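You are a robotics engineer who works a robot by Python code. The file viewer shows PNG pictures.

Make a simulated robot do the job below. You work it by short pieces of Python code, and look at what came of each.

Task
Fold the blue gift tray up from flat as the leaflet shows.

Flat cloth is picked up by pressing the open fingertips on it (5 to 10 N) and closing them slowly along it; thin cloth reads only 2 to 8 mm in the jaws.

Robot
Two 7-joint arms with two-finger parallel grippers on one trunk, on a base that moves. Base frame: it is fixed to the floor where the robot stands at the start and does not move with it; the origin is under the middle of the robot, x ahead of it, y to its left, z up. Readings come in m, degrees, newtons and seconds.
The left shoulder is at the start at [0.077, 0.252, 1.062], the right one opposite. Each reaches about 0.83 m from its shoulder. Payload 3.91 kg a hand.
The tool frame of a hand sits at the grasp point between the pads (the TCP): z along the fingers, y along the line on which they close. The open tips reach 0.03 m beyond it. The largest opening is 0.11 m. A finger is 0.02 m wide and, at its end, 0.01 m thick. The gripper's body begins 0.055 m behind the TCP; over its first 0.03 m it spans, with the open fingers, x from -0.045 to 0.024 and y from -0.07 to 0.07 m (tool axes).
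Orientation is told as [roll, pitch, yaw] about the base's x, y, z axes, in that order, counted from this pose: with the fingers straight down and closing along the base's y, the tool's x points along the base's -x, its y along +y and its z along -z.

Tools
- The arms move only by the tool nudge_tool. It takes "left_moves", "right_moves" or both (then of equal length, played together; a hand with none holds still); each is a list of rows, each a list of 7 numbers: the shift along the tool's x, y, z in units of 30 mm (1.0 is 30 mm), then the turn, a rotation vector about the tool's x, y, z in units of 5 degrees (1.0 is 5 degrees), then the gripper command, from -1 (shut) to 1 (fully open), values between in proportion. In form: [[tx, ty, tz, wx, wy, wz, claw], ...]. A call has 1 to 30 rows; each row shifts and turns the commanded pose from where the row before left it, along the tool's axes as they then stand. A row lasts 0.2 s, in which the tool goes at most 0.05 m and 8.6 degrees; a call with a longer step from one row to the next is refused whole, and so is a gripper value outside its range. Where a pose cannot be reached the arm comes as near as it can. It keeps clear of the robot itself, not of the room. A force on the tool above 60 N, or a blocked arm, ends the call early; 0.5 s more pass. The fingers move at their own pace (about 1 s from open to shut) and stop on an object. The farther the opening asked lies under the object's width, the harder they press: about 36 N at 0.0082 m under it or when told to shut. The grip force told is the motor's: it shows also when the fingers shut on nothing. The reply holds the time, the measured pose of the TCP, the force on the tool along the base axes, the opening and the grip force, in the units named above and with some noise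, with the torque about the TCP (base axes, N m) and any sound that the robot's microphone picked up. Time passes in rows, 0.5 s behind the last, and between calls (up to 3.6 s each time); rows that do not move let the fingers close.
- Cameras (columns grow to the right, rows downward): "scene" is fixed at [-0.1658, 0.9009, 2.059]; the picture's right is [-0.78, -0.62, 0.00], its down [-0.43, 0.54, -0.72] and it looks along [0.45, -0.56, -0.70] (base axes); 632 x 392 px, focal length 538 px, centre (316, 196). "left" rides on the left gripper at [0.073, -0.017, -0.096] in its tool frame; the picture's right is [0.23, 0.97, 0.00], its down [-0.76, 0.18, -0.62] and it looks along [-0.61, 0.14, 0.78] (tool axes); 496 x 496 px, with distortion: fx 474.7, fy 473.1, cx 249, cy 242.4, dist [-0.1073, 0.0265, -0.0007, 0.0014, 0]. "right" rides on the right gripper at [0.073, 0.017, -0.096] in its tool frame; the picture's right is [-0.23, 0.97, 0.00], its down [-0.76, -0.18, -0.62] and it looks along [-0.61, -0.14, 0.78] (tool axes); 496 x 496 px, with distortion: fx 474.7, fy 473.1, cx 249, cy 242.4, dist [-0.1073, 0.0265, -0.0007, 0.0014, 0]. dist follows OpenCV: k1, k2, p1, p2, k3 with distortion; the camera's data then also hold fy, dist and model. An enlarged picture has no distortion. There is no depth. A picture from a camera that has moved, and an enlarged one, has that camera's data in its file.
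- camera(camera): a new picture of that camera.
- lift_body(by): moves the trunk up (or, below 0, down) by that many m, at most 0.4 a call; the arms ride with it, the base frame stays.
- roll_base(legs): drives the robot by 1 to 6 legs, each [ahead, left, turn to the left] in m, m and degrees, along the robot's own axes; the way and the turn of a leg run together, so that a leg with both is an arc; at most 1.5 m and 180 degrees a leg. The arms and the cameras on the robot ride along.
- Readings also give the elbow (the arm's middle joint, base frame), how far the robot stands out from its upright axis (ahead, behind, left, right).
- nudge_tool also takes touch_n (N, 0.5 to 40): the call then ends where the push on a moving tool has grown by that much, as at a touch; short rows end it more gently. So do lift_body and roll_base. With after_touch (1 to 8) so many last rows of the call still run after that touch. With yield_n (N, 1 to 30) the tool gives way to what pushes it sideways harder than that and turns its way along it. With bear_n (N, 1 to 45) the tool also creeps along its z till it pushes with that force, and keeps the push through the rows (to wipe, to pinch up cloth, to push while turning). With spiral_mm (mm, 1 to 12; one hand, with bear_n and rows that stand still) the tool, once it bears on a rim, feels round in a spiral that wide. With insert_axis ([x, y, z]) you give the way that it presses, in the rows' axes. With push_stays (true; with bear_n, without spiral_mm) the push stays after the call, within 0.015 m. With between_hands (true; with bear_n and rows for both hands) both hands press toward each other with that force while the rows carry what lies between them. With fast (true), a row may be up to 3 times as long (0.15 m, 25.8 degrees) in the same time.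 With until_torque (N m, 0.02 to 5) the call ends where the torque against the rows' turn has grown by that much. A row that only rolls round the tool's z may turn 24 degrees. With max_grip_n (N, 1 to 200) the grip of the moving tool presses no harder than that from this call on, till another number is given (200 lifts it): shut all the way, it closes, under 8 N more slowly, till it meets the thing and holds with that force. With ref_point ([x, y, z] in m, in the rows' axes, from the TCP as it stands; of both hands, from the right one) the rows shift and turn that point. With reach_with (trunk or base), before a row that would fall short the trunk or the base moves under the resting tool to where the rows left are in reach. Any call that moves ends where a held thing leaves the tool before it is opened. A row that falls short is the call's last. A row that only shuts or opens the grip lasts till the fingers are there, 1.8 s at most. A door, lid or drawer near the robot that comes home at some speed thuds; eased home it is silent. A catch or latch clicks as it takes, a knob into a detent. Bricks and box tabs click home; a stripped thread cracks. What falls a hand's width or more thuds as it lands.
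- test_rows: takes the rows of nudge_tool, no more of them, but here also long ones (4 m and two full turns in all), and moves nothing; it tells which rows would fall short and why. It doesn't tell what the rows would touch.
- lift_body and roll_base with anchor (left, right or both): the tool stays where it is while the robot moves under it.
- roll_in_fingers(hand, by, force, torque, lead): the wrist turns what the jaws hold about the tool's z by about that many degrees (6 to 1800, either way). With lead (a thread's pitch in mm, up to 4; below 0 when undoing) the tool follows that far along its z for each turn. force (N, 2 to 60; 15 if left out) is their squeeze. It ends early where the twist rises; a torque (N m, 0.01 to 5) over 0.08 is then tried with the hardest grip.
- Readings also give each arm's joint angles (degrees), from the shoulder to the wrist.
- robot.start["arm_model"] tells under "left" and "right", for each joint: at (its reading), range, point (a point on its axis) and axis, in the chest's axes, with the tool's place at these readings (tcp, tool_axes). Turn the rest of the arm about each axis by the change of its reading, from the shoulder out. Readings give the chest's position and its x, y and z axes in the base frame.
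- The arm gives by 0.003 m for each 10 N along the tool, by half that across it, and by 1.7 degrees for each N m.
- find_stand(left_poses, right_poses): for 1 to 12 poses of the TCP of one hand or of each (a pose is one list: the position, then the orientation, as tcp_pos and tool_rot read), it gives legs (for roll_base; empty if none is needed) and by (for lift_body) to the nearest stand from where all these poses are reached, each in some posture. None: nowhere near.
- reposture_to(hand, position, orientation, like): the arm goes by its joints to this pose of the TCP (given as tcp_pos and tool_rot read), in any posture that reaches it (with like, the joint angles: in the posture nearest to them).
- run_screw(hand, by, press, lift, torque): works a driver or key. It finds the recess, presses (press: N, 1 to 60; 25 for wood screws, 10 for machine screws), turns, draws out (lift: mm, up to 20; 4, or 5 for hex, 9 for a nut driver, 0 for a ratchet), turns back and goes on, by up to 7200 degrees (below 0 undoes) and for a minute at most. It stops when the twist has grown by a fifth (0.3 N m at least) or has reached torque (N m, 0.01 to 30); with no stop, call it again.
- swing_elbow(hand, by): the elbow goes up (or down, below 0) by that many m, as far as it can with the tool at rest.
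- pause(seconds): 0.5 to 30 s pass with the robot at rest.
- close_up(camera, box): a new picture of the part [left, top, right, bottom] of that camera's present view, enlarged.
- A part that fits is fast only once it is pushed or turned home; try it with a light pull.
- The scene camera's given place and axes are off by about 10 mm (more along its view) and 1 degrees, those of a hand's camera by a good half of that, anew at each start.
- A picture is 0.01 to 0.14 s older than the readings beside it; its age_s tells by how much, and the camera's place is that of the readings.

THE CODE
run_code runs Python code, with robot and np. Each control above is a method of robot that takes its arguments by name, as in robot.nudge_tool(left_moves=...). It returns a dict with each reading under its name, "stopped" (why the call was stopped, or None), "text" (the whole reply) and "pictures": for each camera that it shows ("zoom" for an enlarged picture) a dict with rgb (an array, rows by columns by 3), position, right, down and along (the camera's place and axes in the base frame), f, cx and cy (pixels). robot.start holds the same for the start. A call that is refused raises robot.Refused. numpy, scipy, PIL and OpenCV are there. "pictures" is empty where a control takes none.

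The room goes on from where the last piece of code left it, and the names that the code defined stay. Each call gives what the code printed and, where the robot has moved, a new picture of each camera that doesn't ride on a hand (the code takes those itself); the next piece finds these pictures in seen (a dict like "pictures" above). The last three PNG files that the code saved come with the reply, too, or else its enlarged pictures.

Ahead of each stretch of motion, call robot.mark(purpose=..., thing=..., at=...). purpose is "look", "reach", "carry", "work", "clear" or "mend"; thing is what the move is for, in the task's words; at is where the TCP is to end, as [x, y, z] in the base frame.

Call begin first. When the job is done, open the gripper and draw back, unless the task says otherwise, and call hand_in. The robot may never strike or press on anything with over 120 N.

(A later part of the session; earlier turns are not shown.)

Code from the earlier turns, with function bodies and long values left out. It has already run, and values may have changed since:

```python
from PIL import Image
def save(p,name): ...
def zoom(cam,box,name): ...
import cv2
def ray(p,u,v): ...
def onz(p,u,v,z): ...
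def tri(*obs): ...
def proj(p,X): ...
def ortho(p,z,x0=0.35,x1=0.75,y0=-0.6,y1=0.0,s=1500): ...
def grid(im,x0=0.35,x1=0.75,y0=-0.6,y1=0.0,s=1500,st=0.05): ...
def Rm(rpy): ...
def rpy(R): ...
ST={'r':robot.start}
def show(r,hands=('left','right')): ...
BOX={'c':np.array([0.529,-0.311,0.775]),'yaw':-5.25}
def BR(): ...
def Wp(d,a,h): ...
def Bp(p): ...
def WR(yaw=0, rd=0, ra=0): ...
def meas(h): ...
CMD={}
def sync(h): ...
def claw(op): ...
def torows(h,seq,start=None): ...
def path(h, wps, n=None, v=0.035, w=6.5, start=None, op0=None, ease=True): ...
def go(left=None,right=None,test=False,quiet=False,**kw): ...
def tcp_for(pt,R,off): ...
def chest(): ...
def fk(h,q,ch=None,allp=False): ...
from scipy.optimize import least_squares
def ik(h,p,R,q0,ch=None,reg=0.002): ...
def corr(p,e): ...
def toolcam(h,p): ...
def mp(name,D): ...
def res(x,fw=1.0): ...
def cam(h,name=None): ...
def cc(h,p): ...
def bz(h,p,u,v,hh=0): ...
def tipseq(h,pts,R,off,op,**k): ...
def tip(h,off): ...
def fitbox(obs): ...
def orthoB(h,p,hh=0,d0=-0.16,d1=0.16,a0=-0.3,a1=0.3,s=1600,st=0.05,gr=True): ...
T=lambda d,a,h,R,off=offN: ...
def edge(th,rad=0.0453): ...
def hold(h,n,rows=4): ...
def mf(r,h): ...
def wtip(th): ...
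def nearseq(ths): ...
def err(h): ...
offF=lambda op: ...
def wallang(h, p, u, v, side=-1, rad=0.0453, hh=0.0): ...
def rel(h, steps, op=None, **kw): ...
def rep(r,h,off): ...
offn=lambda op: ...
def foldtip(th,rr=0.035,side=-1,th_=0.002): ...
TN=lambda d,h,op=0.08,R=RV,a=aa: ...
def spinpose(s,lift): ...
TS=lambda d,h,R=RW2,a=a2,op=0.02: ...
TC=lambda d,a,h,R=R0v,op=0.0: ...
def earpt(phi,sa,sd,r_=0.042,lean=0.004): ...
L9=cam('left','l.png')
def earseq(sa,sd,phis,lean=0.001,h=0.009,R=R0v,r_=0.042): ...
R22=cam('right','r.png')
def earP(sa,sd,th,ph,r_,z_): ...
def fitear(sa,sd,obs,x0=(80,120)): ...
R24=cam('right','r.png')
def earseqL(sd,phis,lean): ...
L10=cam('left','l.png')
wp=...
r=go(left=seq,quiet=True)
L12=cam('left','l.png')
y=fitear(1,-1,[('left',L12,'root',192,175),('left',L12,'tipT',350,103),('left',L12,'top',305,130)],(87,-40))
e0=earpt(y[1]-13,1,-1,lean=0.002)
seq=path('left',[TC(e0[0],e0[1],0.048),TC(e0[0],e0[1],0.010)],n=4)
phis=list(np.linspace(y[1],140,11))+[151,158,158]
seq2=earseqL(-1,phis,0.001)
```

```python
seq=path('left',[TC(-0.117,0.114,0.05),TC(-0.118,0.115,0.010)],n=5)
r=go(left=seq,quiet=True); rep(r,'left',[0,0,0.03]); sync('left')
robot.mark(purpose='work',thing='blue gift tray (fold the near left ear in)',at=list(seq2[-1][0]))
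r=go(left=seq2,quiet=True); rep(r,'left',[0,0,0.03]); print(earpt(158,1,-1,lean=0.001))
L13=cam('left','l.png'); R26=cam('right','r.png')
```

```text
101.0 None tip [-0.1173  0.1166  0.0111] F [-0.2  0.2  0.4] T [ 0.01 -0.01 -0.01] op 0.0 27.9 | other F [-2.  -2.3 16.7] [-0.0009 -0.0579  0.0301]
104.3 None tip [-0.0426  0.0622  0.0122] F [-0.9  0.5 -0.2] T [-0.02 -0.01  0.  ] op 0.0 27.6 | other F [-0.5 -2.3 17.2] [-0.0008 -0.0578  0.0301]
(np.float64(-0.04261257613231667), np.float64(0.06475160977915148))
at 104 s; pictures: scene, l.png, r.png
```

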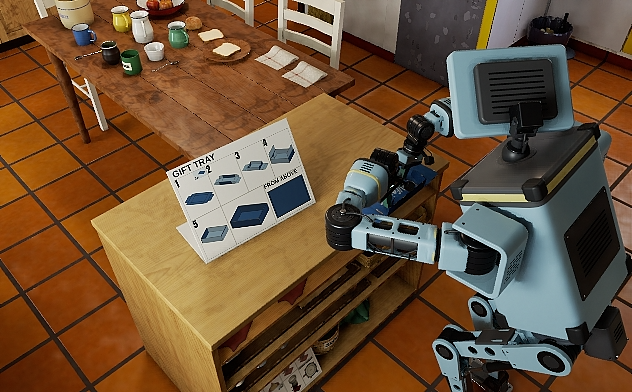

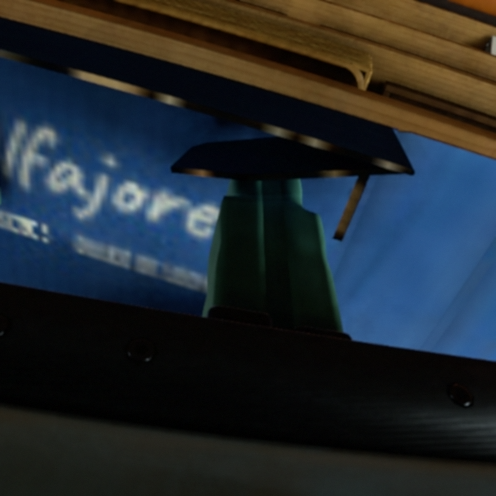

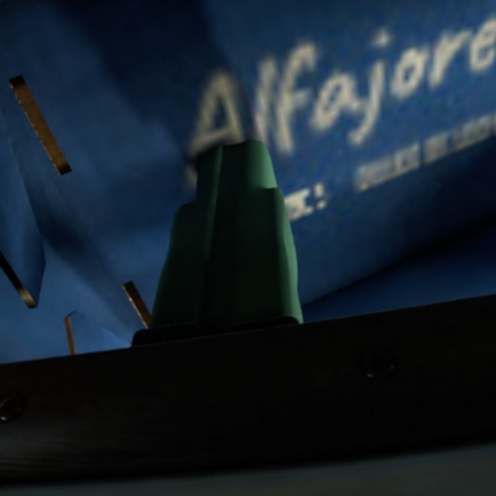

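```python
fitear(1,-1,[('left',L13,'root',414,174),('left',L13,'tipT',171,169)],(85,150))
def enh(im):
    g=im.astype(np.float32); m=cv2.GaussianBlur(g,(0,0),25); return np.clip(128+(g-m)*6,0,255).astype(np.uint8)
i1=orthoB('left',L10,0.0,d0=0.0,d1=0.08,a0=0.08,a1=0.22,s=6000,st=0.01,gr=False)
i2=orthoB('right',R22,0.0,d0=0.0,d1=0.08,a0=-0.22,a1=-0.08,s=6000,st=0.01,gr=False)
def ticks(im,a0,a1,s=6000):
    im=im.copy()
    for a in np.arange(a0,a1,0.005):
        c=int((a1-a)*s); big=abs(round(a*100)-a*100)<1e-6; cv2.line(im,(c,0),(c,20 if big else 10),(255,255,0),1)
        if big: cv2.putText(im,'%d'%round(a*1000),(c-14,34),0,0.4,(255,255,0),1)
    return im
Image.fromarray(np.vstack([ticks(enh(i1),0.08,0.22),ticks(enh(i2),-0.22,-0.08)[:,:i1.shape[1]]])).save('o1.png')
```

```text
wall 82.5 ear 158.4 [ 1.8  0.9  2.1 -0.4]
at 104 s; pictures: o1.png
```

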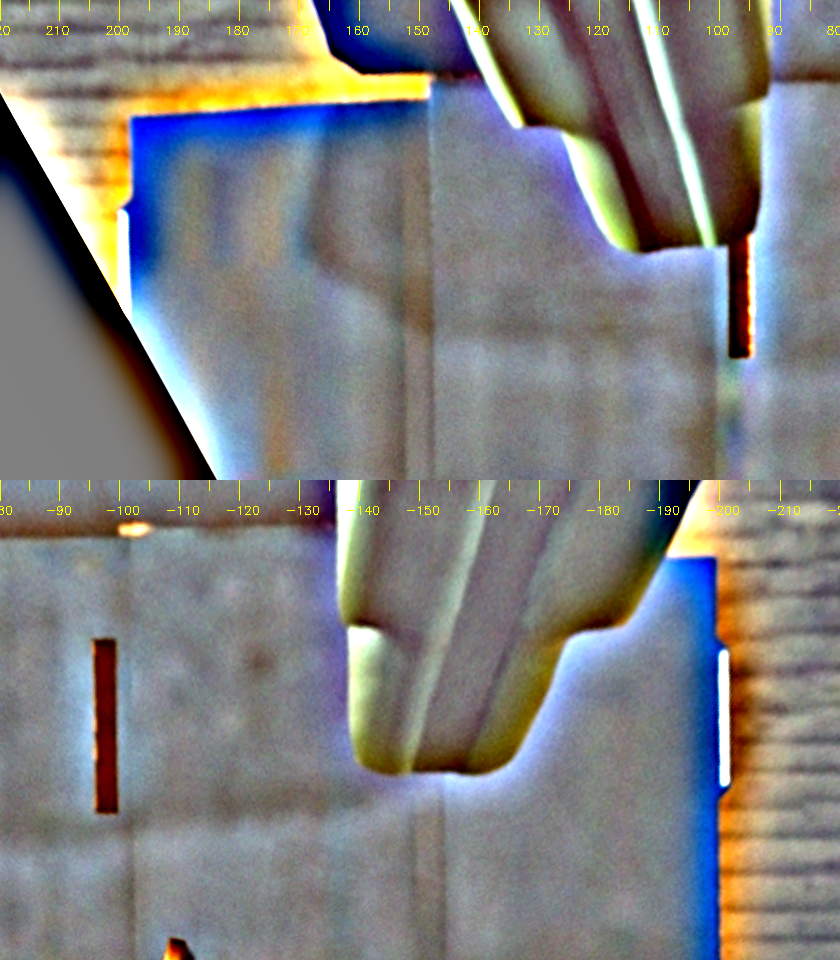

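```python
BOX['c']=Wp(0,-0.001,0)
H1=0.1015
def ER(sa,rho): return WR(0,rd=-sa*rho)
def EP(sa,x,z,d,rho,op,which='back'):
    # pose with a point of the fingertips at (x outward from the end crease, z up)
    R=ER(sa,rho); yy={'back':-(op/2+0.01),'in':-op/2,'mid':0,'out':op/2}[which]
    return (tcp_for(Wp(d,sa*(H1+x),z),R,[0,sa*yy,0.03]),R,op)
def etip(h,which='back',op=None):
    sa=1 if h=='left' else -1; op=ST['r'][h+'_opening'] if op is None else op
    yy={'back':-(op/2+0.01),'in':-op/2,'mid':0,'out':op/2}[which]
    t=tip(h,[0,sa*yy,0.03]); return np.array([sa*t[1]-H1,t[2],t[0]]).round(4)
sync('left')
dW=-0.065
wp=[TC(*earpt(130,1,-1,lean=0.001),0.012,WR(0,rd=-12)),TC(*earpt(100,1,-1,lean=0.001),0.014,WR(0,rd=-13)),TC(-0.036,0.14,0.018,WR(0,rd=-18)),EP(1,0.085,0.018,-0.06,27,0.0),EP(1,0.107,0.008,dW,30,0.0)]
seq=path('left',wp,v=0.024); print(len(seq))
seqd=[EP(1,0.106,-0.003,dW,30,0.0),EP(1,0.102,-0.012,dW,30,0.0)]
go(left=seq+seqd,test=True)
robot.mark(purpose='reach',thing='blue gift tray (left end wall)',at=list(seqd[-1][0]))
r=go(left=seq,quiet=True); rep(r,'left',[0,0,0.03]); print(etip('left'))
L14=cam('left','l.png'); R27=cam('right','r.png'); SZ=zoom('scene',[340,140,460,240],'z1.png')
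```

```text
9
every row is in reach
106.7 None tip [-0.0661  0.2197  0.0006] F [ 0.8  0.2 -0.4] T [ 0.01  0.02 -0.02] op 0.0 28.0 | other F [-1.6 -2.3 17.4] [-0.0008 -0.0568  0.0301]
[ 0.1095  0.0056 -0.0662]
3.92 times; it has an f, cx and cy of its own
at 107 s; pictures: scene, l.png, r.png, z1.png
```

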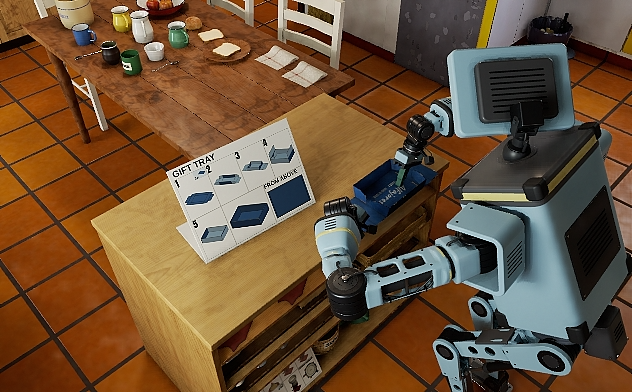

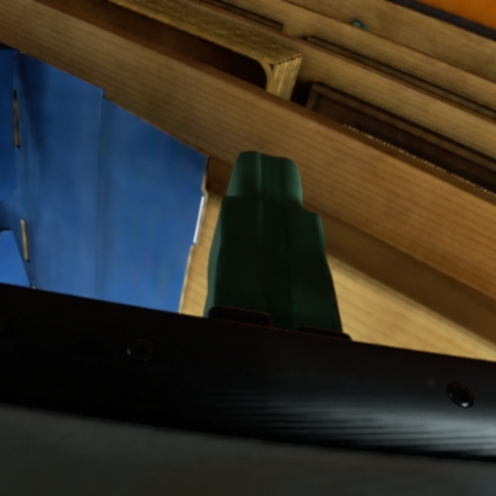

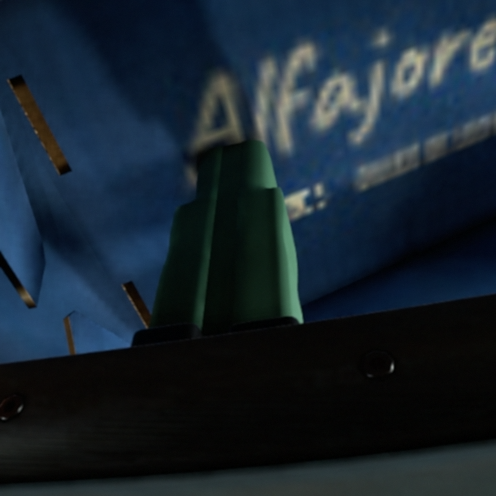

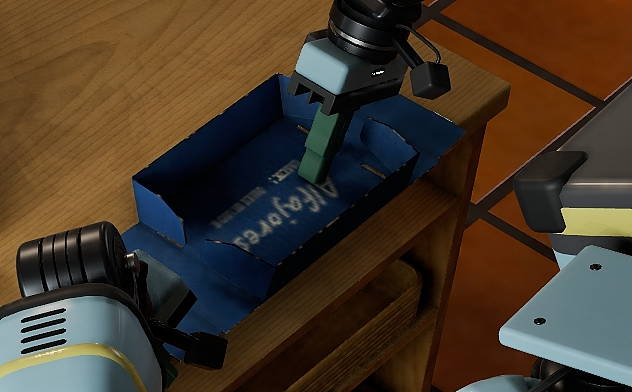

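```python
LZ=zoom('left',[160,120,280,240],'z1.png')
print('corner',bz('left',L14,208,157),'table',bz('left',L14,212,191,-0.0016),bz('left',L14,450,313,-0.0016))
fitear(1,1,[('scene',SZ,'root',133,177),('scene',SZ,'tipT',183,220)],(80,80)); fitear(1,-1,[('scene',SZ,'root',276,266),('scene',SZ,'tipT',206,240)],(85,80))
```

```text
4.07 times; it has an f, cx and cy of its own
corner [-0.0646  0.1986  0.    ] table [-0.0516  0.2021 -0.0016] [-0.0535  0.2912 -0.0016]
wall 76.6 ear 80.9 [ 0.8  0.1 -0.2 -0.3]
wall 82.3 ear 80.7 [-1.2  1.4  0.4  0.4]
at 107 s; pictures: z1.png
```

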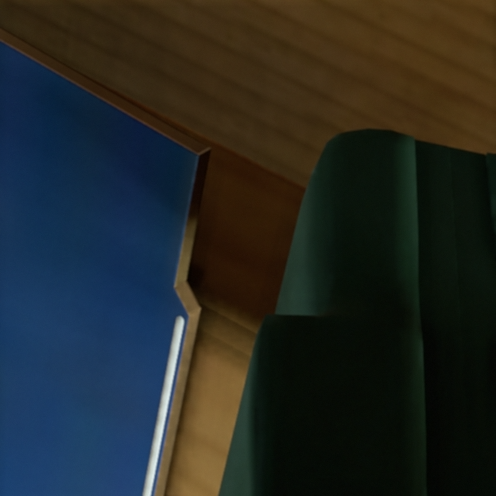

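```python
sync('left'); dW=-0.0652
f30=np.array([-0.5,-0.866])
def flaptip(th,rad=0.0962,dep=0.013):
    t=np.radians(th); return np.array([rad*np.cos(t),rad*np.sin(t)-0.001])+dep*f30
seq=[EP(1,0.107,-0.004,dW,30,0.0),EP(1,0.101,-0.012,dW,30,0.0),EP(1,0.094,-0.0135,dW,30,0.0),EP(1,0.0895,-0.0125,dW,30,0.0)]
r=go(left=seq,quiet=True); rep(r,'left',[0,0,0.03]); print(etip('left'))
seq=[EP(1,*flaptip(th),d_,30,0.0) for th,d_ in ((3,dW),(7,dW),(12,dW),(18,dW+0.002),(25,dW+0.008))]
robot.mark(purpose='work',thing='blue gift tray (raise the left end wall)',at=list(EP(1,0,0.083,-0.03,30,0)[0]))
r=go(left=seq+[seq[-1]]*2,quiet=True); rep(r,'left',[0,0,0.03]); print(etip('left'),flaptip(25))
L15=cam('left','l.png'); SZ=zoom('scene',[340,140,460,240],'z1.png')
```

```text
107.9 None tip [-0.0637  0.1985 -0.0185] F [ 0.   1.4 -0.7] T [ 0.   -0.02  0.05] op 0.0 28.0 | other F [-2.2 -3.1 16.8] [-0.0009 -0.0567  0.0301]
[ 0.0883 -0.0135 -0.0637]
109.4 None tip [-0.0576  0.1902  0.0211] F [-2.2  2.6  0.6] T [-0.02 -0.    0.01] op 0.0 27.9 | other F [-1.  -2.7 17.5] [-0.0002 -0.058   0.0307]
[ 0.08    0.0261 -0.0576] [0.0807 0.0284]
3.92 times; it has an f, cx and cy of its own
at 109 s; pictures: scene, l.png, z1.png
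```

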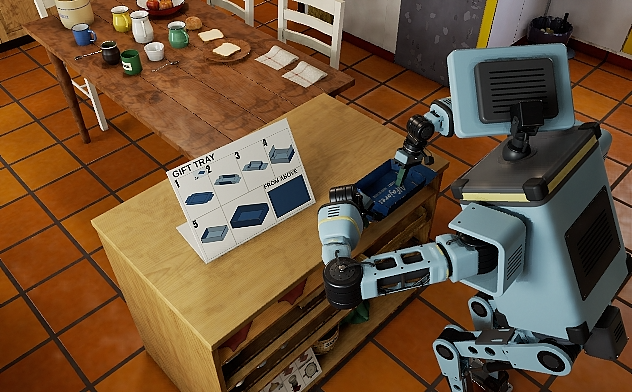

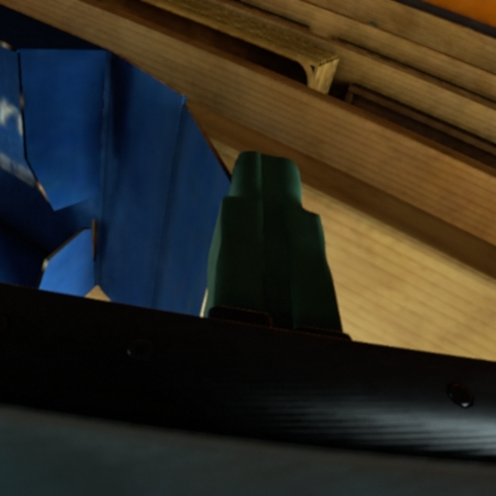

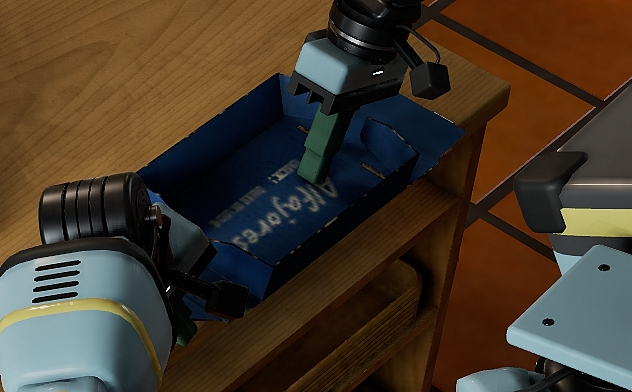

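```python
def ond(h,p,u,v,d):
    o,dr=ray(cc(h,p),u,v); o=Bp(o); dr=BR().T@dr; q=o+dr*(d-o[0])/dr[0]; return q
def xz(q,sa): return np.array([sa*q[1]-H1,q[2]])
P1=xz(ond('left',L15,108,52,-0.0702),1); P2=xz(ond('left',L15,186,98,-0.0695),1); P3=xz(ond('left',L15,231,178,-0.064),1)
print(P1,P2,P3,np.degrees(np.arctan2(*(P2-P1)[::-1])),np.degrees(np.arctan2(*(P3-P2)[::-1])))
print(bz('left',L15,93,220),bz('left',L15,95,260))
LZ=zoom('left',[0,30,260,310],'z1.png')
```

```text
[0.0065 0.0076] [0.0505 0.0149] [0.0863 0.0397] 9.372564749938343 34.70680145039798
[0.0236 0.0977 0.    ] [0.0505 0.1002 0.    ]
1.68 times; it has an f, cx and cy of its own
at 109 s; pictures: z1.png
```

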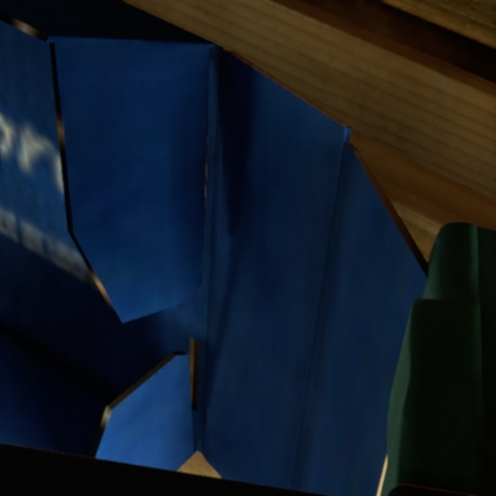

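```python
sync('left'); dW=-0.0576
def pol(th,rr,o=0.0005):
    t=np.radians(th); return np.array([rr*np.cos(t)+o*np.sin(t),rr*np.sin(t)-o*np.cos(t)])
pts=[flaptip(33,0.095),flaptip(42,0.094),flaptip(51,0.093),pol(59,0.078),pol(67,0.074),pol(75,0.070),pol(83,0.066),pol(90,0.064)]
seq=[EP(1,*q,dW,30,0.0) for q in pts]
r=go(left=seq[:3],quiet=True); rep(r,'left',[0,0,0.03]); print(etip('left'),pts[2])
L16=cam('left','l.png')
```

```text
110.6 None tip [-0.0571  0.1612  0.0573] F [0.2 1.2 1.6] T [ 0.04  0.03 -0.02] op 0.0 28.0 | other F [-1.8 -3.8 18. ] [ 0.     -0.058   0.0307]
[ 0.0511  0.0624 -0.057 ] [0.052 0.06 ]
at 111 s; pictures: scene, l.png
```

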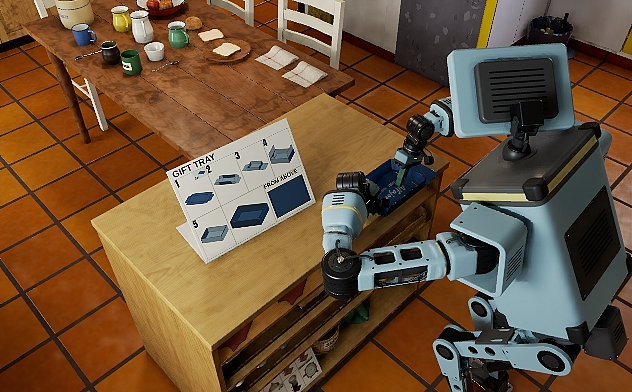

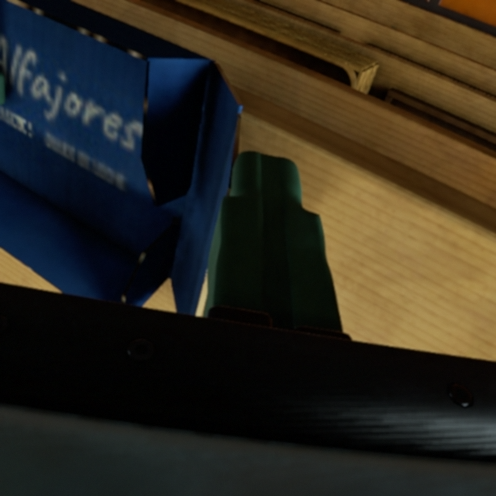

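```python
LZ=zoom('left',[110,30,330,250],'z1.png')
SZ=zoom('scene',[340,140,460,240],'z2.png')
R28=cam('right','r.png')
P1=xz(ond('left',L16,213,61,-0.0702),1); P2=xz(ond('left',L16,243,108,-0.0695),1); print(P1,P2)
print(bz('left',L16,213,61),bz('left',L16,147,59,0.045),bz('left',L16,0,175),bz('left',L16,170,277))
print(bz('right',R28,10,80),bz('right',R28,73,171),bz('right',R24,10,80),bz('right',R24,73,171))
```

```text
2.18 times; it has an f, cx and cy of its own
3.92 times; it has an f, cx and cy of its own
[0.007  0.0136] [0.0394 0.0425]
[-0.0652  0.1005  0.    ] [-0.0725  0.0989  0.045 ] [ 0.0762 -0.0592  0.    ] [0.071  0.0999 0.    ]
[-0.0487 -0.0975  0.    ] [-0.0204 -0.094   0.    ] [-0.0491 -0.0976  0.    ] [-0.0205 -0.094   0.    ]
at 111 s; pictures: z1.png, z2.png, r.png
```

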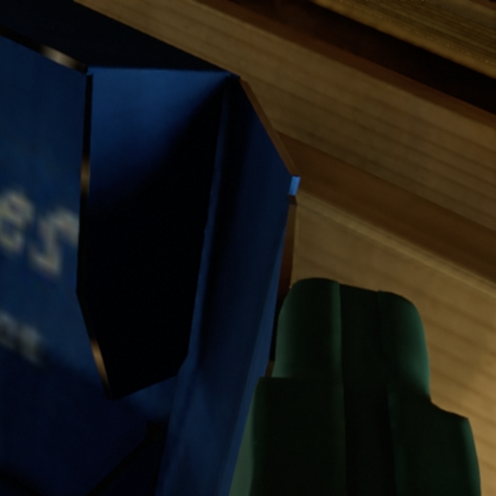

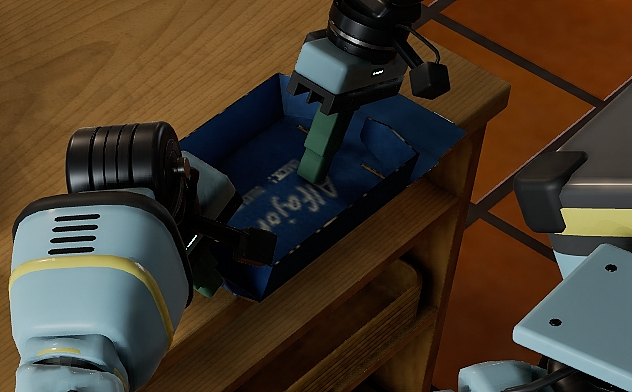

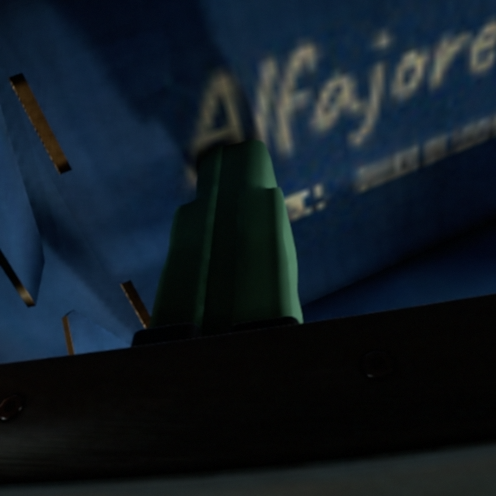

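```python
r=go(left=seq[3:]+[seq[-1]]*2,quiet=True); rep(r,'left',[0,0,0.03]); print(etip('left'),pts[-1])
L17=cam('left','l.png'); SZ=zoom('scene',[340,140,460,240],'z2.png')
```

```text
112.4 None tip [-0.056   0.1104  0.0602] F [0.1 0.8 0.8] T [0.01 0.02 0.02] op 0.0 28.3 | other F [-2.1 -2.2 17.5] [ 0.0001 -0.058   0.0307]
[ 0.0002  0.0652 -0.0559] [0.0005 0.064 ]
3.92 times; it has an f, cx and cy of its own
at 112 s; pictures: scene, l.png, z2.png
```

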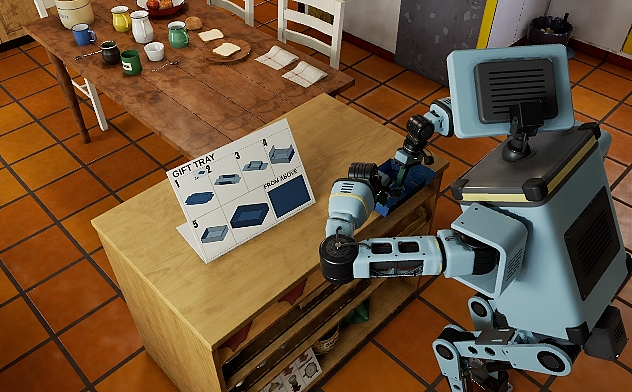

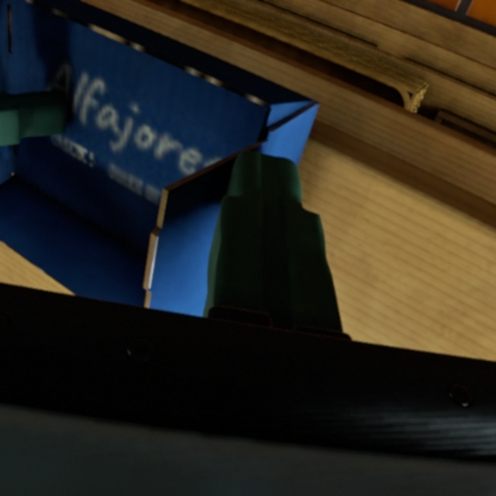

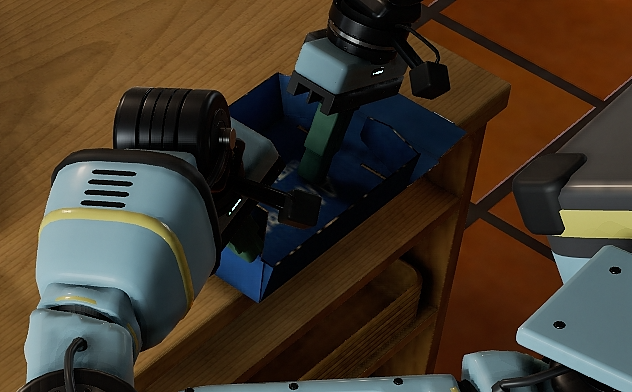

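```python
LZ=zoom('left',[130,70,340,280],'z1.png')
P1=xz(ond('left',L17,318,103,-0.0665),1); P2=xz(ond('left',L17,262,143,-0.0655),1); P3=xz(ond('left',L17,164,190,-0.0595),1); print(P1,P2,P3)
print(bz('left',L17,318,103),bz('left',L17,270,105,0.045))
```

```text
2.31 times; it has an f, cx and cy of its own
[ 0.0006 -0.0019] [0.003  0.0528] [-0.0054  0.0935]
[-0.0672  0.1026  0.    ] [-0.0757  0.1003  0.045 ]
at 112 s; pictures: z1.png
```

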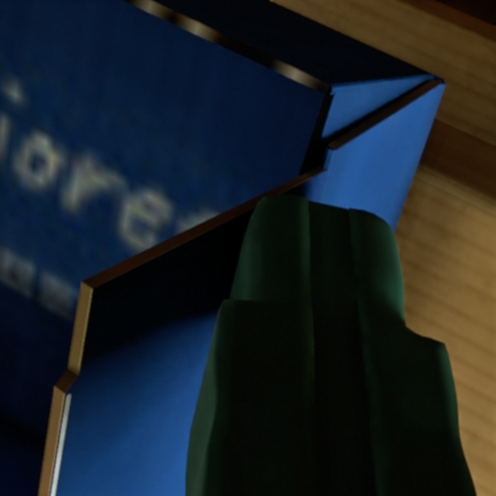

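```python
sync('left')
RL10=WR(0,rd=-10)
pLh=tcp_for(Wp(0.004,0.063,0.004),RL10,[0,0.01,0.03])
wp=[EP(1,0.02,0.078,-0.055,27,0.0),EP(1,0.03,0.106,-0.045,22,0.0),EP(1,-0.005,0.108,-0.025,16,0.0),TC(0.002,0.063,0.055,WR(0,rd=-11)),(pLh,RL10,0.0)]
seq=path('left',wp,v=0.024); print(len(seq))
go(left=seq,test=True)
robot.mark(purpose='reach',thing='blue gift tray (base panel, to hold it)',at=list(pLh))
r=go(left=seq[:6],quiet=True); rep(r,'left',[0,0,0.03])
L18=cam('left','l.png'); SZ=zoom('scene',[340,140,460,240],'z2.png')
```

```text
12
every row is in reach
114.1 None tip [-0.0185  0.0947  0.1039] F [-0.6  0.7 -0.3] T [ 0.04 -0.    0.  ] op 0.0 28.1 | other F [-0.8 -3.5 17.8] [ 0.0001 -0.058   0.0307]
3.92 times; it has an f, cx and cy of its own
at 114 s; pictures: scene, l.png, z2.png
```

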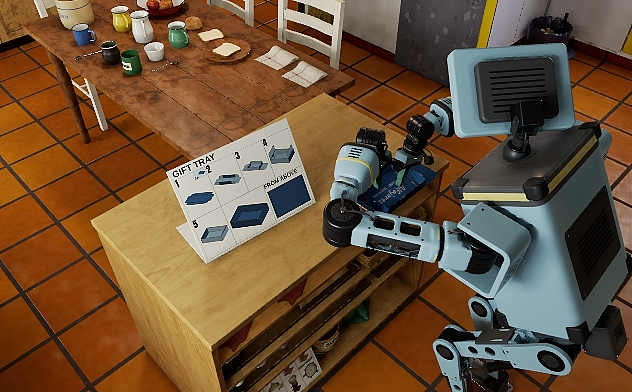

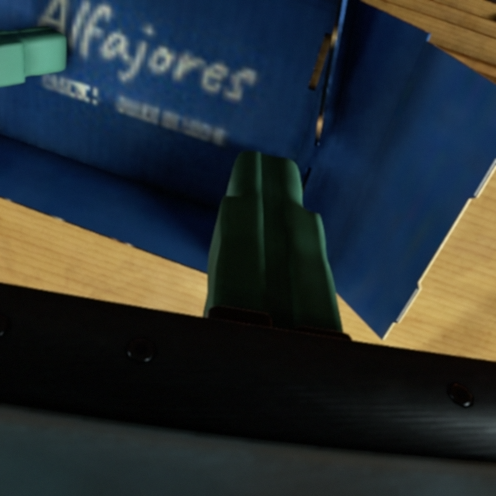

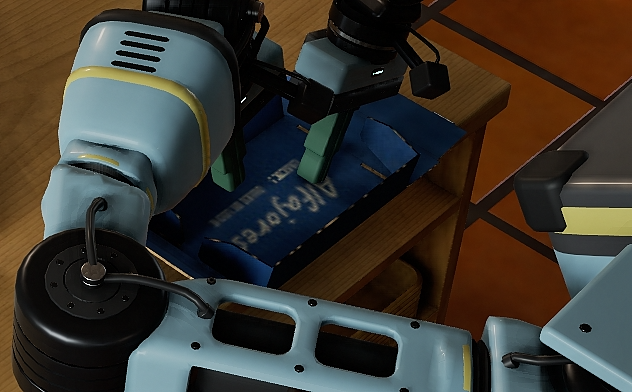

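```python
P2=xz(ond('left',L18,431,34,-0.0655),1); P3=xz(ond('left',L18,383,338,0.067),1); print('left flap',P2,P3)
r=go(left=seq[6:],quiet=True); rep(r,'left',[0,0.01,0.03])
robot.mark(purpose='work',thing='blue gift tray (hold the base panel down)',at=list(pLh-[0,0,0.004]))
r=hold('left',25,rows=5)
L19=cam('left','l.png'); R29=cam('right','r.png')
LZ=zoom('left',[330,0,496,166],'z1.png')
```

```text
left flap [0.0395 0.0161] [0.0736 0.0612]
115.6 None tip [0.0032 0.0624 0.0046] F [-0.2 -0.  -0.8] T [0.03 0.01 0.05] op 0.0 27.5 | other F [-2.2 -2.  18.3] [ 0.0001 -0.0579  0.0307]
t 116.8 stopped: None
  left [0.4752, -0.2583, 0.8317] [-10.4, -0.5, -7.7] F [-2.3, 3.7, 25.4] T [0.13, 0.1, -0.03] op 0.0 28.1 q [116.8, 25.0, -91.6, 96.0, -91.6, 77.0, -111.7]
  >> ["left joints allow a turn about the tool's z of: [60.0, -280.0]"]
2.77 times; it has an f, cx and cy of its own
at 117 s; pictures: scene, l.png, r.png, z1.png
```

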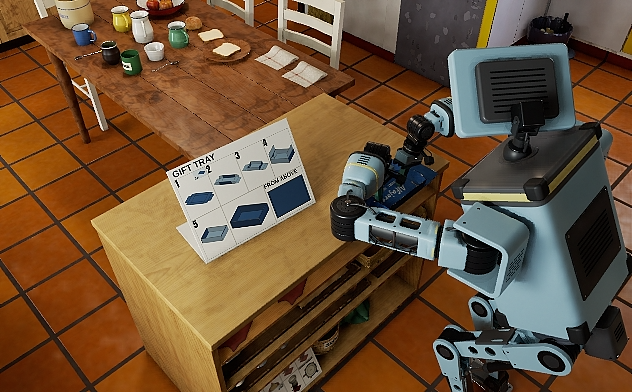

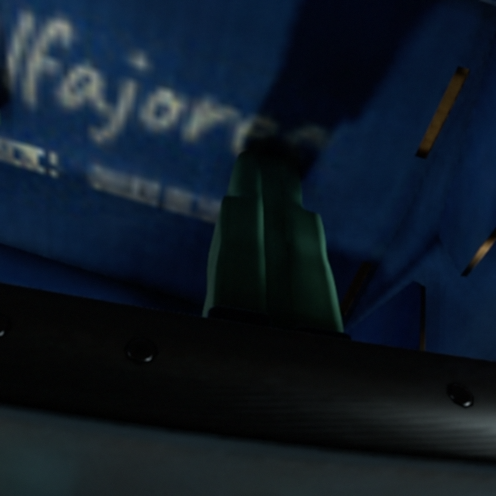

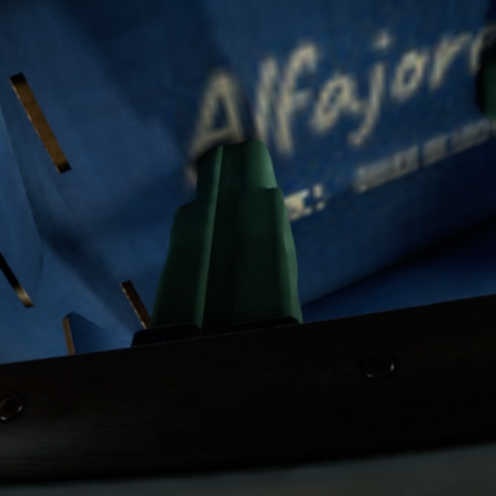

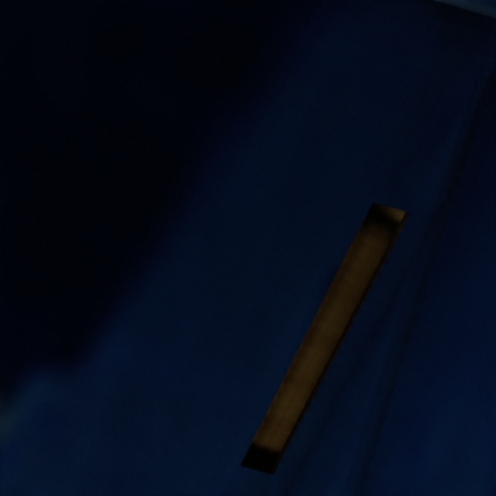

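```python
RZ=zoom('right',[0,50,150,200],'z1.png')
for uv in [(373,204),(406,211),(241,466),(273,474)]: print(bz('left',LZ,*uv))
for uv in [(9,77),(21,73),(60,173),(71,169),(120,284),(130,281)]: print(bz('right',R29,*uv))
print('before',[bz('left',L9,*uv) for uv in [(417,57),(429,60),(377,150),(389,153)]])
```

```text
3.06 times; it has an f, cx and cy of its own
[-0.0496  0.0964  0.    ]
[-0.0499  0.0995  0.    ]
[-0.0211  0.0965  0.    ]
[-0.0212  0.1     0.    ]
[-0.0494 -0.0973  0.    ]
[-0.0492 -0.0942  0.    ]
[-0.0208 -0.0973  0.    ]
[-0.0207 -0.094   0.    ]
[ 0.0235 -0.0975  0.    ]
[ 0.0239 -0.0941  0.    ]
before [array([-0.0507,  0.0947,  0.    ]), array([-0.0511,  0.0979,  0.    ]), array([-0.0222,  0.0949,  0.    ]), array([-0.0227,  0.0985,  0.    ])]
at 117 s; pictures: z1.png
```

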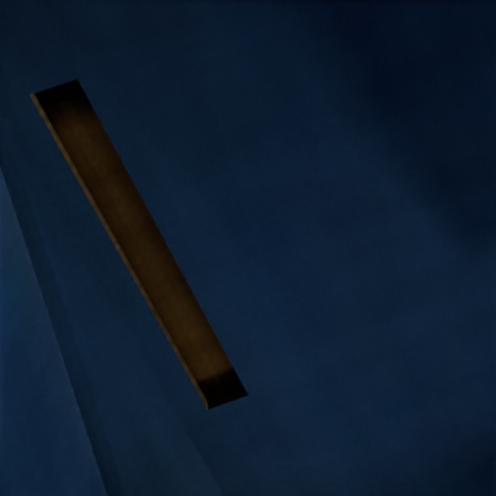

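```python
BOX['c']=Wp(0.0014,0.0012,0)
sync('right'); pr,Rr=CMD['right']
# the commanded pose lies about 9 mm under the measured one after a hold
CMD['right']=(pr-np.array([0,0,0.009]),Rr)
dW=-0.0665
wp=[TC(-0.003,-0.06,0.03,WR(0,rd=21)),TC(-0.012,-0.085,0.062,WR(0,rd=23)),TC(-0.035,-0.14,0.058,WR(0,rd=26)),EP(-1,0.098,0.03,-0.062,30,0.0),EP(-1,0.108,0.009,dW,30,0.0)]
seq=path('right',wp,v=0.026); print(len(seq))
go(right=seq,test=True)
robot.mark(purpose='reach',thing='blue gift tray (right end wall)',at=list(EP(-1,0.09,-0.0125,dW,30,0)[0]))
r=go(right=seq,quiet=True); rep(r,'right',[0,0,0.03]); print(etip('right'))
R30=cam('right','r.png'); SZ=zoom('scene',[370,130,470,215],'z1.png')
```

```text
12
every row is in reach
119.7 None tip [-0.069  -0.2195  0.0052] F [-0.2 -0.9  0.7] T [-0.03 -0.   -0.01] op 0.0001 28.2 | other F [-3.5  2.9 24.2] [0.0029 0.0561 0.0307]
[ 0.1092  0.0102 -0.0689]
4.61 times; it has an f, cx and cy of its own
at 120 s; pictures: scene, r.png, z1.png
```

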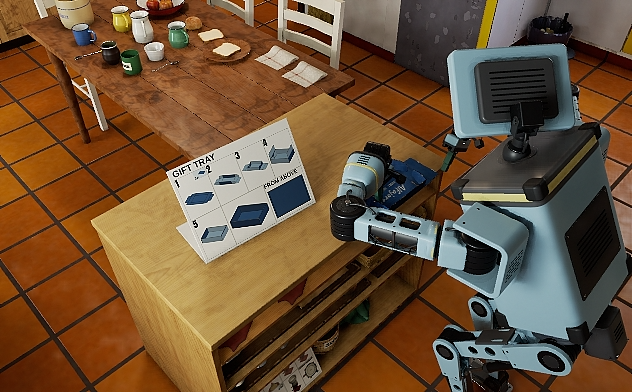

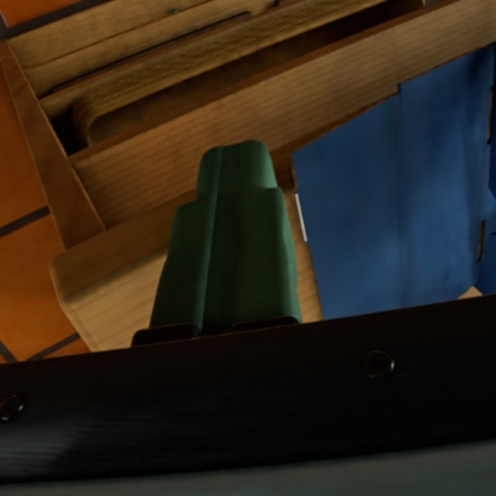

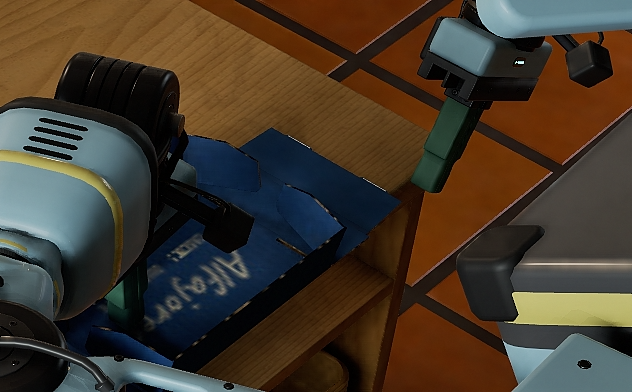

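```python
RZ=zoom('right',[240,120,360,240],'z1.png')
print('corner',bz('right',R30,293,153),'H2',bz('right',R30,399,84),'table',bz('right',R30,290,188,-0.003),bz('right',R30,160,249,-0.003),bz('right',R30,70,294,-0.003))
fitear(-1,1,[('scene',SZ,'tipT',260,167),('scene',SZ,'top',227,141)],(80,80)); fitear(-1,-1,[('scene',SZ,'root',345,228),('scene',SZ,'tipT',283,184)],(85,80))
```

```text
4.07 times; it has an f, cx and cy of its own
corner [-0.0621 -0.1973  0.    ] H2 [-0.069  -0.1495  0.    ] table [-0.0477 -0.1997 -0.003 ] [-0.0497 -0.2508 -0.003 ] [-0.0501 -0.2826 -0.003 ]
wall 78.1 ear 77.9 [-1.7 -2.1  1.7  2.5]
wall 81.4 ear 80.3 [ 0.6 -0.1  1.1  2.2]
at 120 s; pictures: z1.png
```

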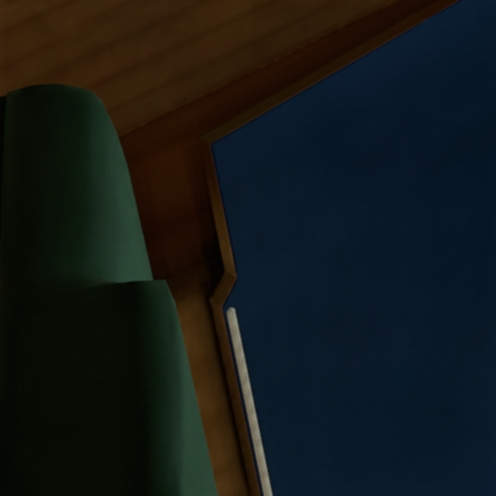

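```python
sync('right'); dW=-0.064
seq=[EP(-1,0.107,-0.003,dW,30,0.0),EP(-1,0.101,-0.012,dW,30,0.0),EP(-1,0.094,-0.0135,dW,30,0.0),EP(-1,0.0895,-0.0125,dW,30,0.0)]
r=go(right=seq,quiet=True); rep(r,'right',[0,0,0.03]); print(etip('right'))
seq=[EP(-1,*flaptip(th,rad),d_,30,0.0) for th,rad,d_ in ((3,.0958,dW),(7,.0958,dW),(12,.0957,dW),(18,.0955,dW),(25,.0952,dW+0.002),(33,.0948,dW+0.004),(42,.0942,dW+0.006),(51,.0935,dW+0.009))]
robot.mark(purpose='work',thing='blue gift tray (raise the right end wall)',at=list(EP(-1,0,0.08,-0.03,30,0.04)[0]))
r=go(right=seq,quiet=True); rep(r,'right',[0,0,0.03]); print(etip('right'),flaptip(51,.0935))
R31=cam('right','r.png'); SZ=zoom('scene',[370,130,470,215],'z1.png')
```

```text
120.9 None tip [-0.0626 -0.1986 -0.0165] F [-1.6 -1.4  0.7] T [0.   0.04 0.01] op 0.0001 28.7 | other F [-2.8  3.  24.2] [0.0029 0.0561 0.0307]
[ 0.0884 -0.0114 -0.0626]
123.0 None tip [-0.0533 -0.1615  0.0547] F [-0.5 -0.4  0. ] T [-0.02  0.04 -0.01] op 0.0001 28.2 | other F [-2.8  3.4 23.7] [0.0031 0.056  0.0307]
[ 0.0513  0.0597 -0.0533] [0.0523 0.0604]
4.61 times; it has an f, cx and cy of its own
at 123 s; pictures: scene, r.png, z1.png
```

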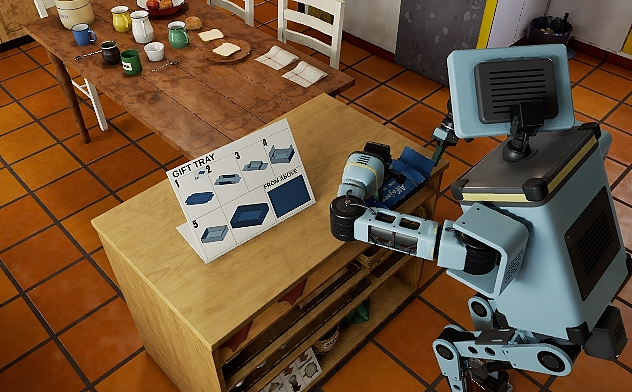

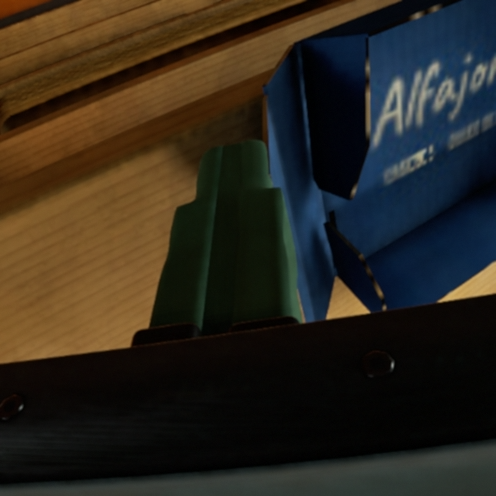

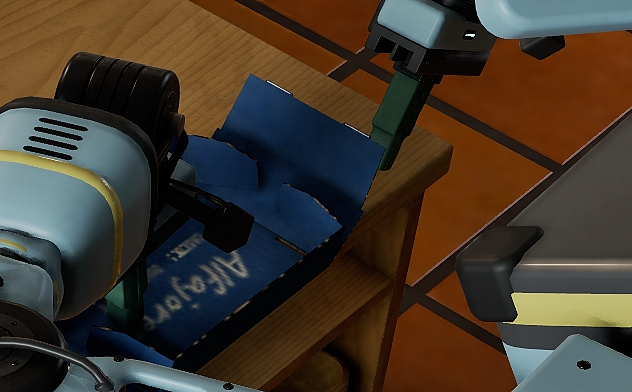

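```python
sync('right')
spec=[(58,0.079,-0.049,0.008),(65,0.078,-0.043,0.018),(72,0.077,-0.037,0.028),(79,0.076,-0.031,0.036),(86,0.076,-0.025,0.042),(93,0.076,-0.02,0.042)]
seq=[EP(-1,*pol(th,rr),d_,30,op_) for th,rr,d_,op_ in spec]
r=go(right=seq+[seq[-1]],quiet=True); rep(r,'right',[0,0,0.03]); print(etip('right'),pol(93,0.076))
R32=cam('right','r.png'); SZ=zoom('scene',[370,130,470,215],'z1.png')
```

```text
125.6 None tip [-0.0213 -0.1265  0.061 ] F [0.6 0.2 0.5] T [ 0.02  0.02 -0.01] op 0.0421 0.0 | other F [-3.   3.2 24.4] [0.0031 0.056  0.0307]
[-0.0018  0.0767 -0.0214] [-0.0035  0.0759]
4.61 times; it has an f, cx and cy of its own
at 126 s; pictures: scene, r.png, z1.png
```

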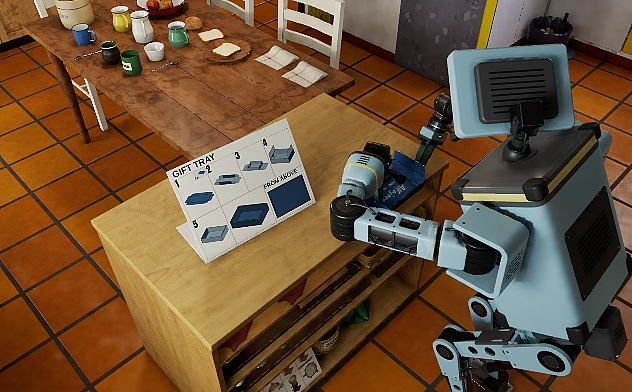

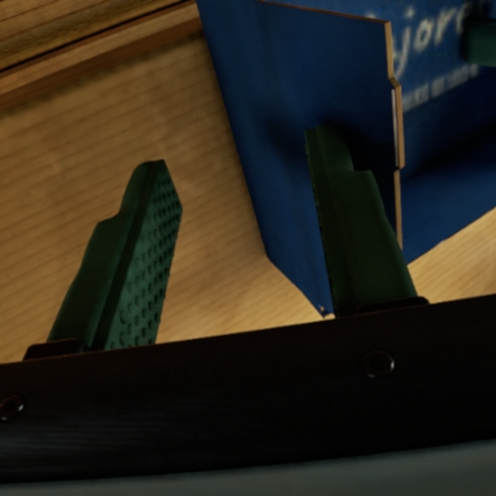

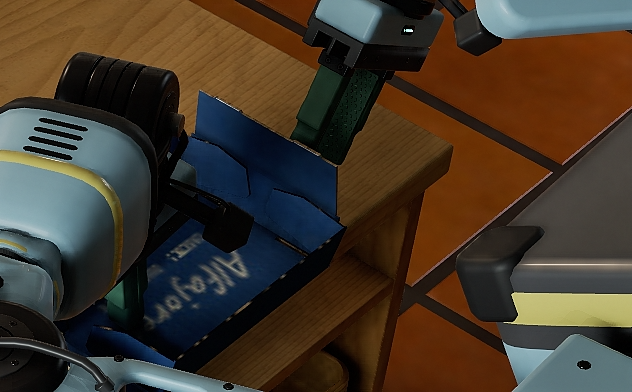

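```python
def chain(t1,t2,t3):
    a1,a2,a3=np.radians([t1,t1+t2,t1+t2+t3]); p0=np.array([0,-0.0008])
    p1=p0+0.047*np.array([np.cos(a1),np.sin(a1)]); p2=p1+0.005*np.array([np.cos(a2),np.sin(a2)]); p3=p2+0.0448*np.array([np.cos(a3),np.sin(a3)])
    return {'H1':(p0,0.0695),'H2':(p1,0.0695),'H3':(p2,0.066),'tip':(p3,0.063)}
def fitend(sa,obs,x0=(88,5,5),reg=0.05):
    def f(y):
        ch=chain(*y); o=[]
        for h,p,n,sd,u,v in obs:
            q,w=ch[n]; X=Wp(sd*w,sa*(H1+q[0]),q[1]); o+=list((proj(cc(h,p),X)[0]-[u,v])/p['f']*np.linalg.norm(X-p['position'])*1000)
        return o+[reg*(y[1]-y[2])]
    s=least_squares(f,x0); print('outer %.1f strip %.1f inner %.1f'%tuple(s.x),s.fun.round(1)); return s.x
fitend(-1,[('scene',SZ,'tip',-1,337,167),('scene',SZ,'tip',1,199,92),('scene',SZ,'H2',-1,340,222),('right',R32,'tip',-1,388,22),('right',R32,'H2',1,322,316),('right',R32,'H3',-1,258,3)])
def innerpt(psi,rr=0.030):
    s_=np.radians(psi); H3=np.array([0,0.0462])+0.005*np.array([-np.sin(s_/2),np.cos(s_/2)])
    return H3+rr*np.array([-np.sin(s_),np.cos(s_)])+0.0008*np.array([np.cos(s_),np.sin(s_)])
def rollseq(sa,spec,d_):
    out=[]
    for psi,rho,op_ in spec:
        if psi<55:
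            q=innerpt(psi)+0.0015*np.array([-np.cos(np.radians(psi)),-np.sin(np.radians(psi))]); out.append(EP(sa,*q,d_,rho,op_,'back'))
        else:
            q=innerpt(psi,0.030 if psi>=90 else 0.026 if psi<70 else 0.028)
            if op_ is None: op_=(0.001-q[0])/np.cos(np.radians(rho))
            out.append(EP(sa,*q,d_,rho,op_,'in'))
    return out
specB=[(20,30,0.042),(35,30,0.042),(48,30,0.042),(62,30,0.042),(76,30,0.042),(90,30,None),(103,27,None),(116,23,None),(128,18,None),(140,13,None),(151,8,None),(161,3,None)]
seqB=rollseq(-1,specB,-0.02)
for (p,R,o),sp in zip(seqB,specB):
    f_=lambda yy:(lambda t:np.array([-t[1]-H1,t[2]]).round(4))(Bp(p+R@np.array([0,-yy,0.03])))
    print(sp[:2],round(o,4),'in',f_(-o/2),'out',f_(o/2))
go(right=seqB,test=True)
```

```text
outer 89.3 strip -4.3 inner 14.7 [-0.1  0.9  1.9 -0.5  0.4 -2.5 -0.1 -2.6 -3.2 -5.6  0.5 -2.5 -0.9]
(20, 30) 0.042 in [-0.0031  0.0741] out [0.0332 0.0531]
(35, 30) 0.042 in [-0.0106  0.0701] out [0.0257 0.0491]
(48, 30) 0.042 in [-0.0161  0.0653] out [0.0202 0.0443]
(62, 30) 0.042 in [-0.0252  0.0634] out [0.0112 0.0424]
(76, 30) 0.042 in [-0.0301  0.0577] out [0.0063 0.0367]
(90, 30) 0.0399 in [-0.0335  0.0505] out [0.001  0.0306]
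(103, 27) 0.0385 in [-0.0333  0.0433] out [0.001  0.0259]
(116, 23) 0.0354 in [-0.0316  0.0364] out [0.001  0.0226]
(128, 18) 0.0312 in [-0.0286  0.0306] out [0.001  0.0209]
(140, 13) 0.0263 in [-0.0246  0.0254] out [0.001  0.0195]
(151, 8) 0.0213 in [-0.0201  0.0216] out [0.001  0.0186]
(161, 3) 0.0165 in [-0.0155  0.0189] out [0.001  0.0181]
every row is in reach
at 126 s; pictures: scene
```

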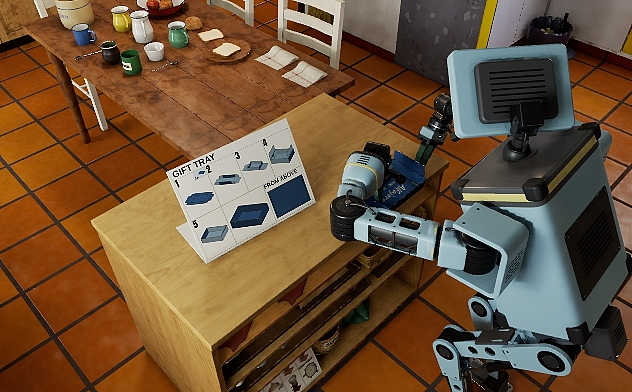

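```python
sync('right')
specB=[(20,30,0.042),(35,30,0.042),(48,30,0.042),(62,30,0.042),(76,30,0.042),(90,30,0.042),(103,27,0.0386),(116,23,0.0353),(128,18,None),(140,13,None),(151,8,None),(161,3,None)]
seqB=rollseq(-1,specB,-0.02)
robot.mark(purpose='work',thing='blue gift tray (fold the right inner wall in)',at=list(seqB[-1][0]))
r=go(right=seqB[:5]+[seqB[4]]*2,quiet=True); rep(r,'right',[0,0,0.03]); print(etip('right','in'))
R33=cam('right','r.png'); SZ=zoom('scene',[385,140,455,200],'z1.png')
```

```text
127.1 None tip [-0.0195 -0.0882  0.0483] F [0.3 0.4 2.8] T [ 0.12  0.01 -0.01] op 0.0421 1.4 | other F [-2.4  2.8 24.3] [0.0031 0.056  0.0307]
[-0.0315  0.0589 -0.0195]
6.53 times; it has an f, cx and cy of its own
at 127 s; pictures: scene, r.png, z1.png
```

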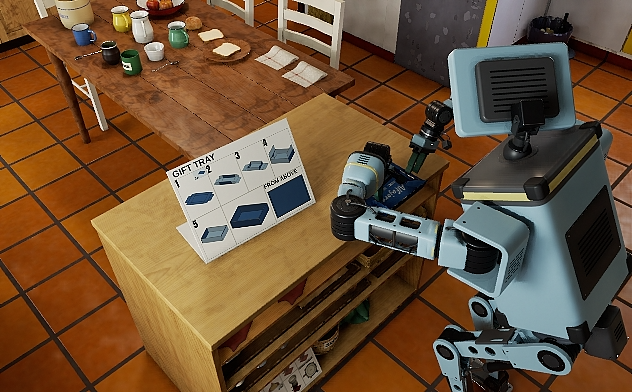

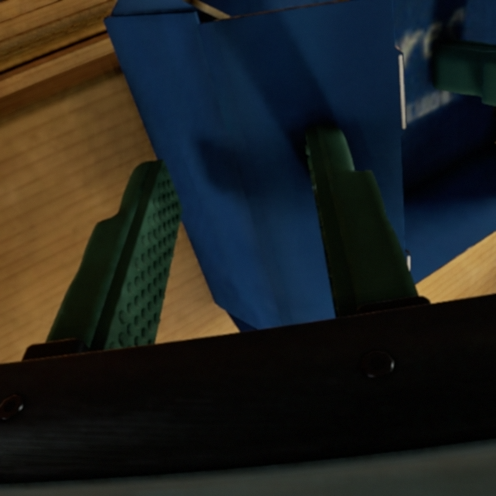

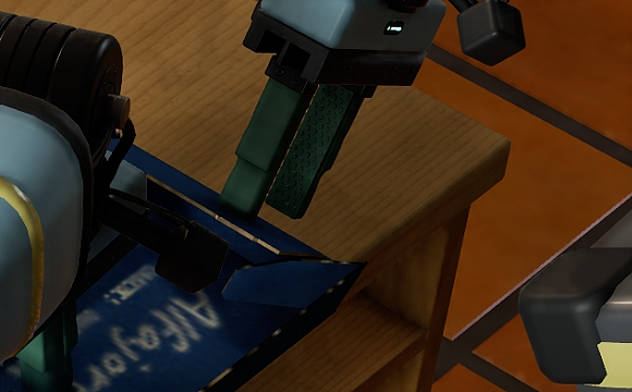

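```python
RZ=zoom('right',[90,0,270,120],'z1.png')
SZ2=zoom('scene',[395,160,440,195],'z2.png')
L20=cam('left','l.png')
fitear(-1,-1,[('scene',SZ,'root',364,263),('scene',SZ,'tipT',232,272),('scene',SZ,'tipB',221,295)],(85,120))
print(xz(ond('right',R33,105,18,-0.0695),-1),xz(ond('right',R33,197,11,-0.0695),-1),xz(ond('right',R33,202,24,-0.066),-1),xz(ond('right',R33,401,52,-0.049),-1),xz(ond('right',R33,404,128,-0.025),-1))
```

```text
2.65 times; it has an f, cx and cy of its own
11.20 times; it has an f, cx and cy of its own
wall 77.6 ear 137.1 [-1.8 -2.2  3.3 -2.9  1.7  2.1]
[0.0037 0.0159] [-0.0108  0.0528] [-0.0115  0.0518] [-0.052  0.077] [-0.0551  0.0736]
at 127 s; pictures: z1.png, z2.png, l.png
```

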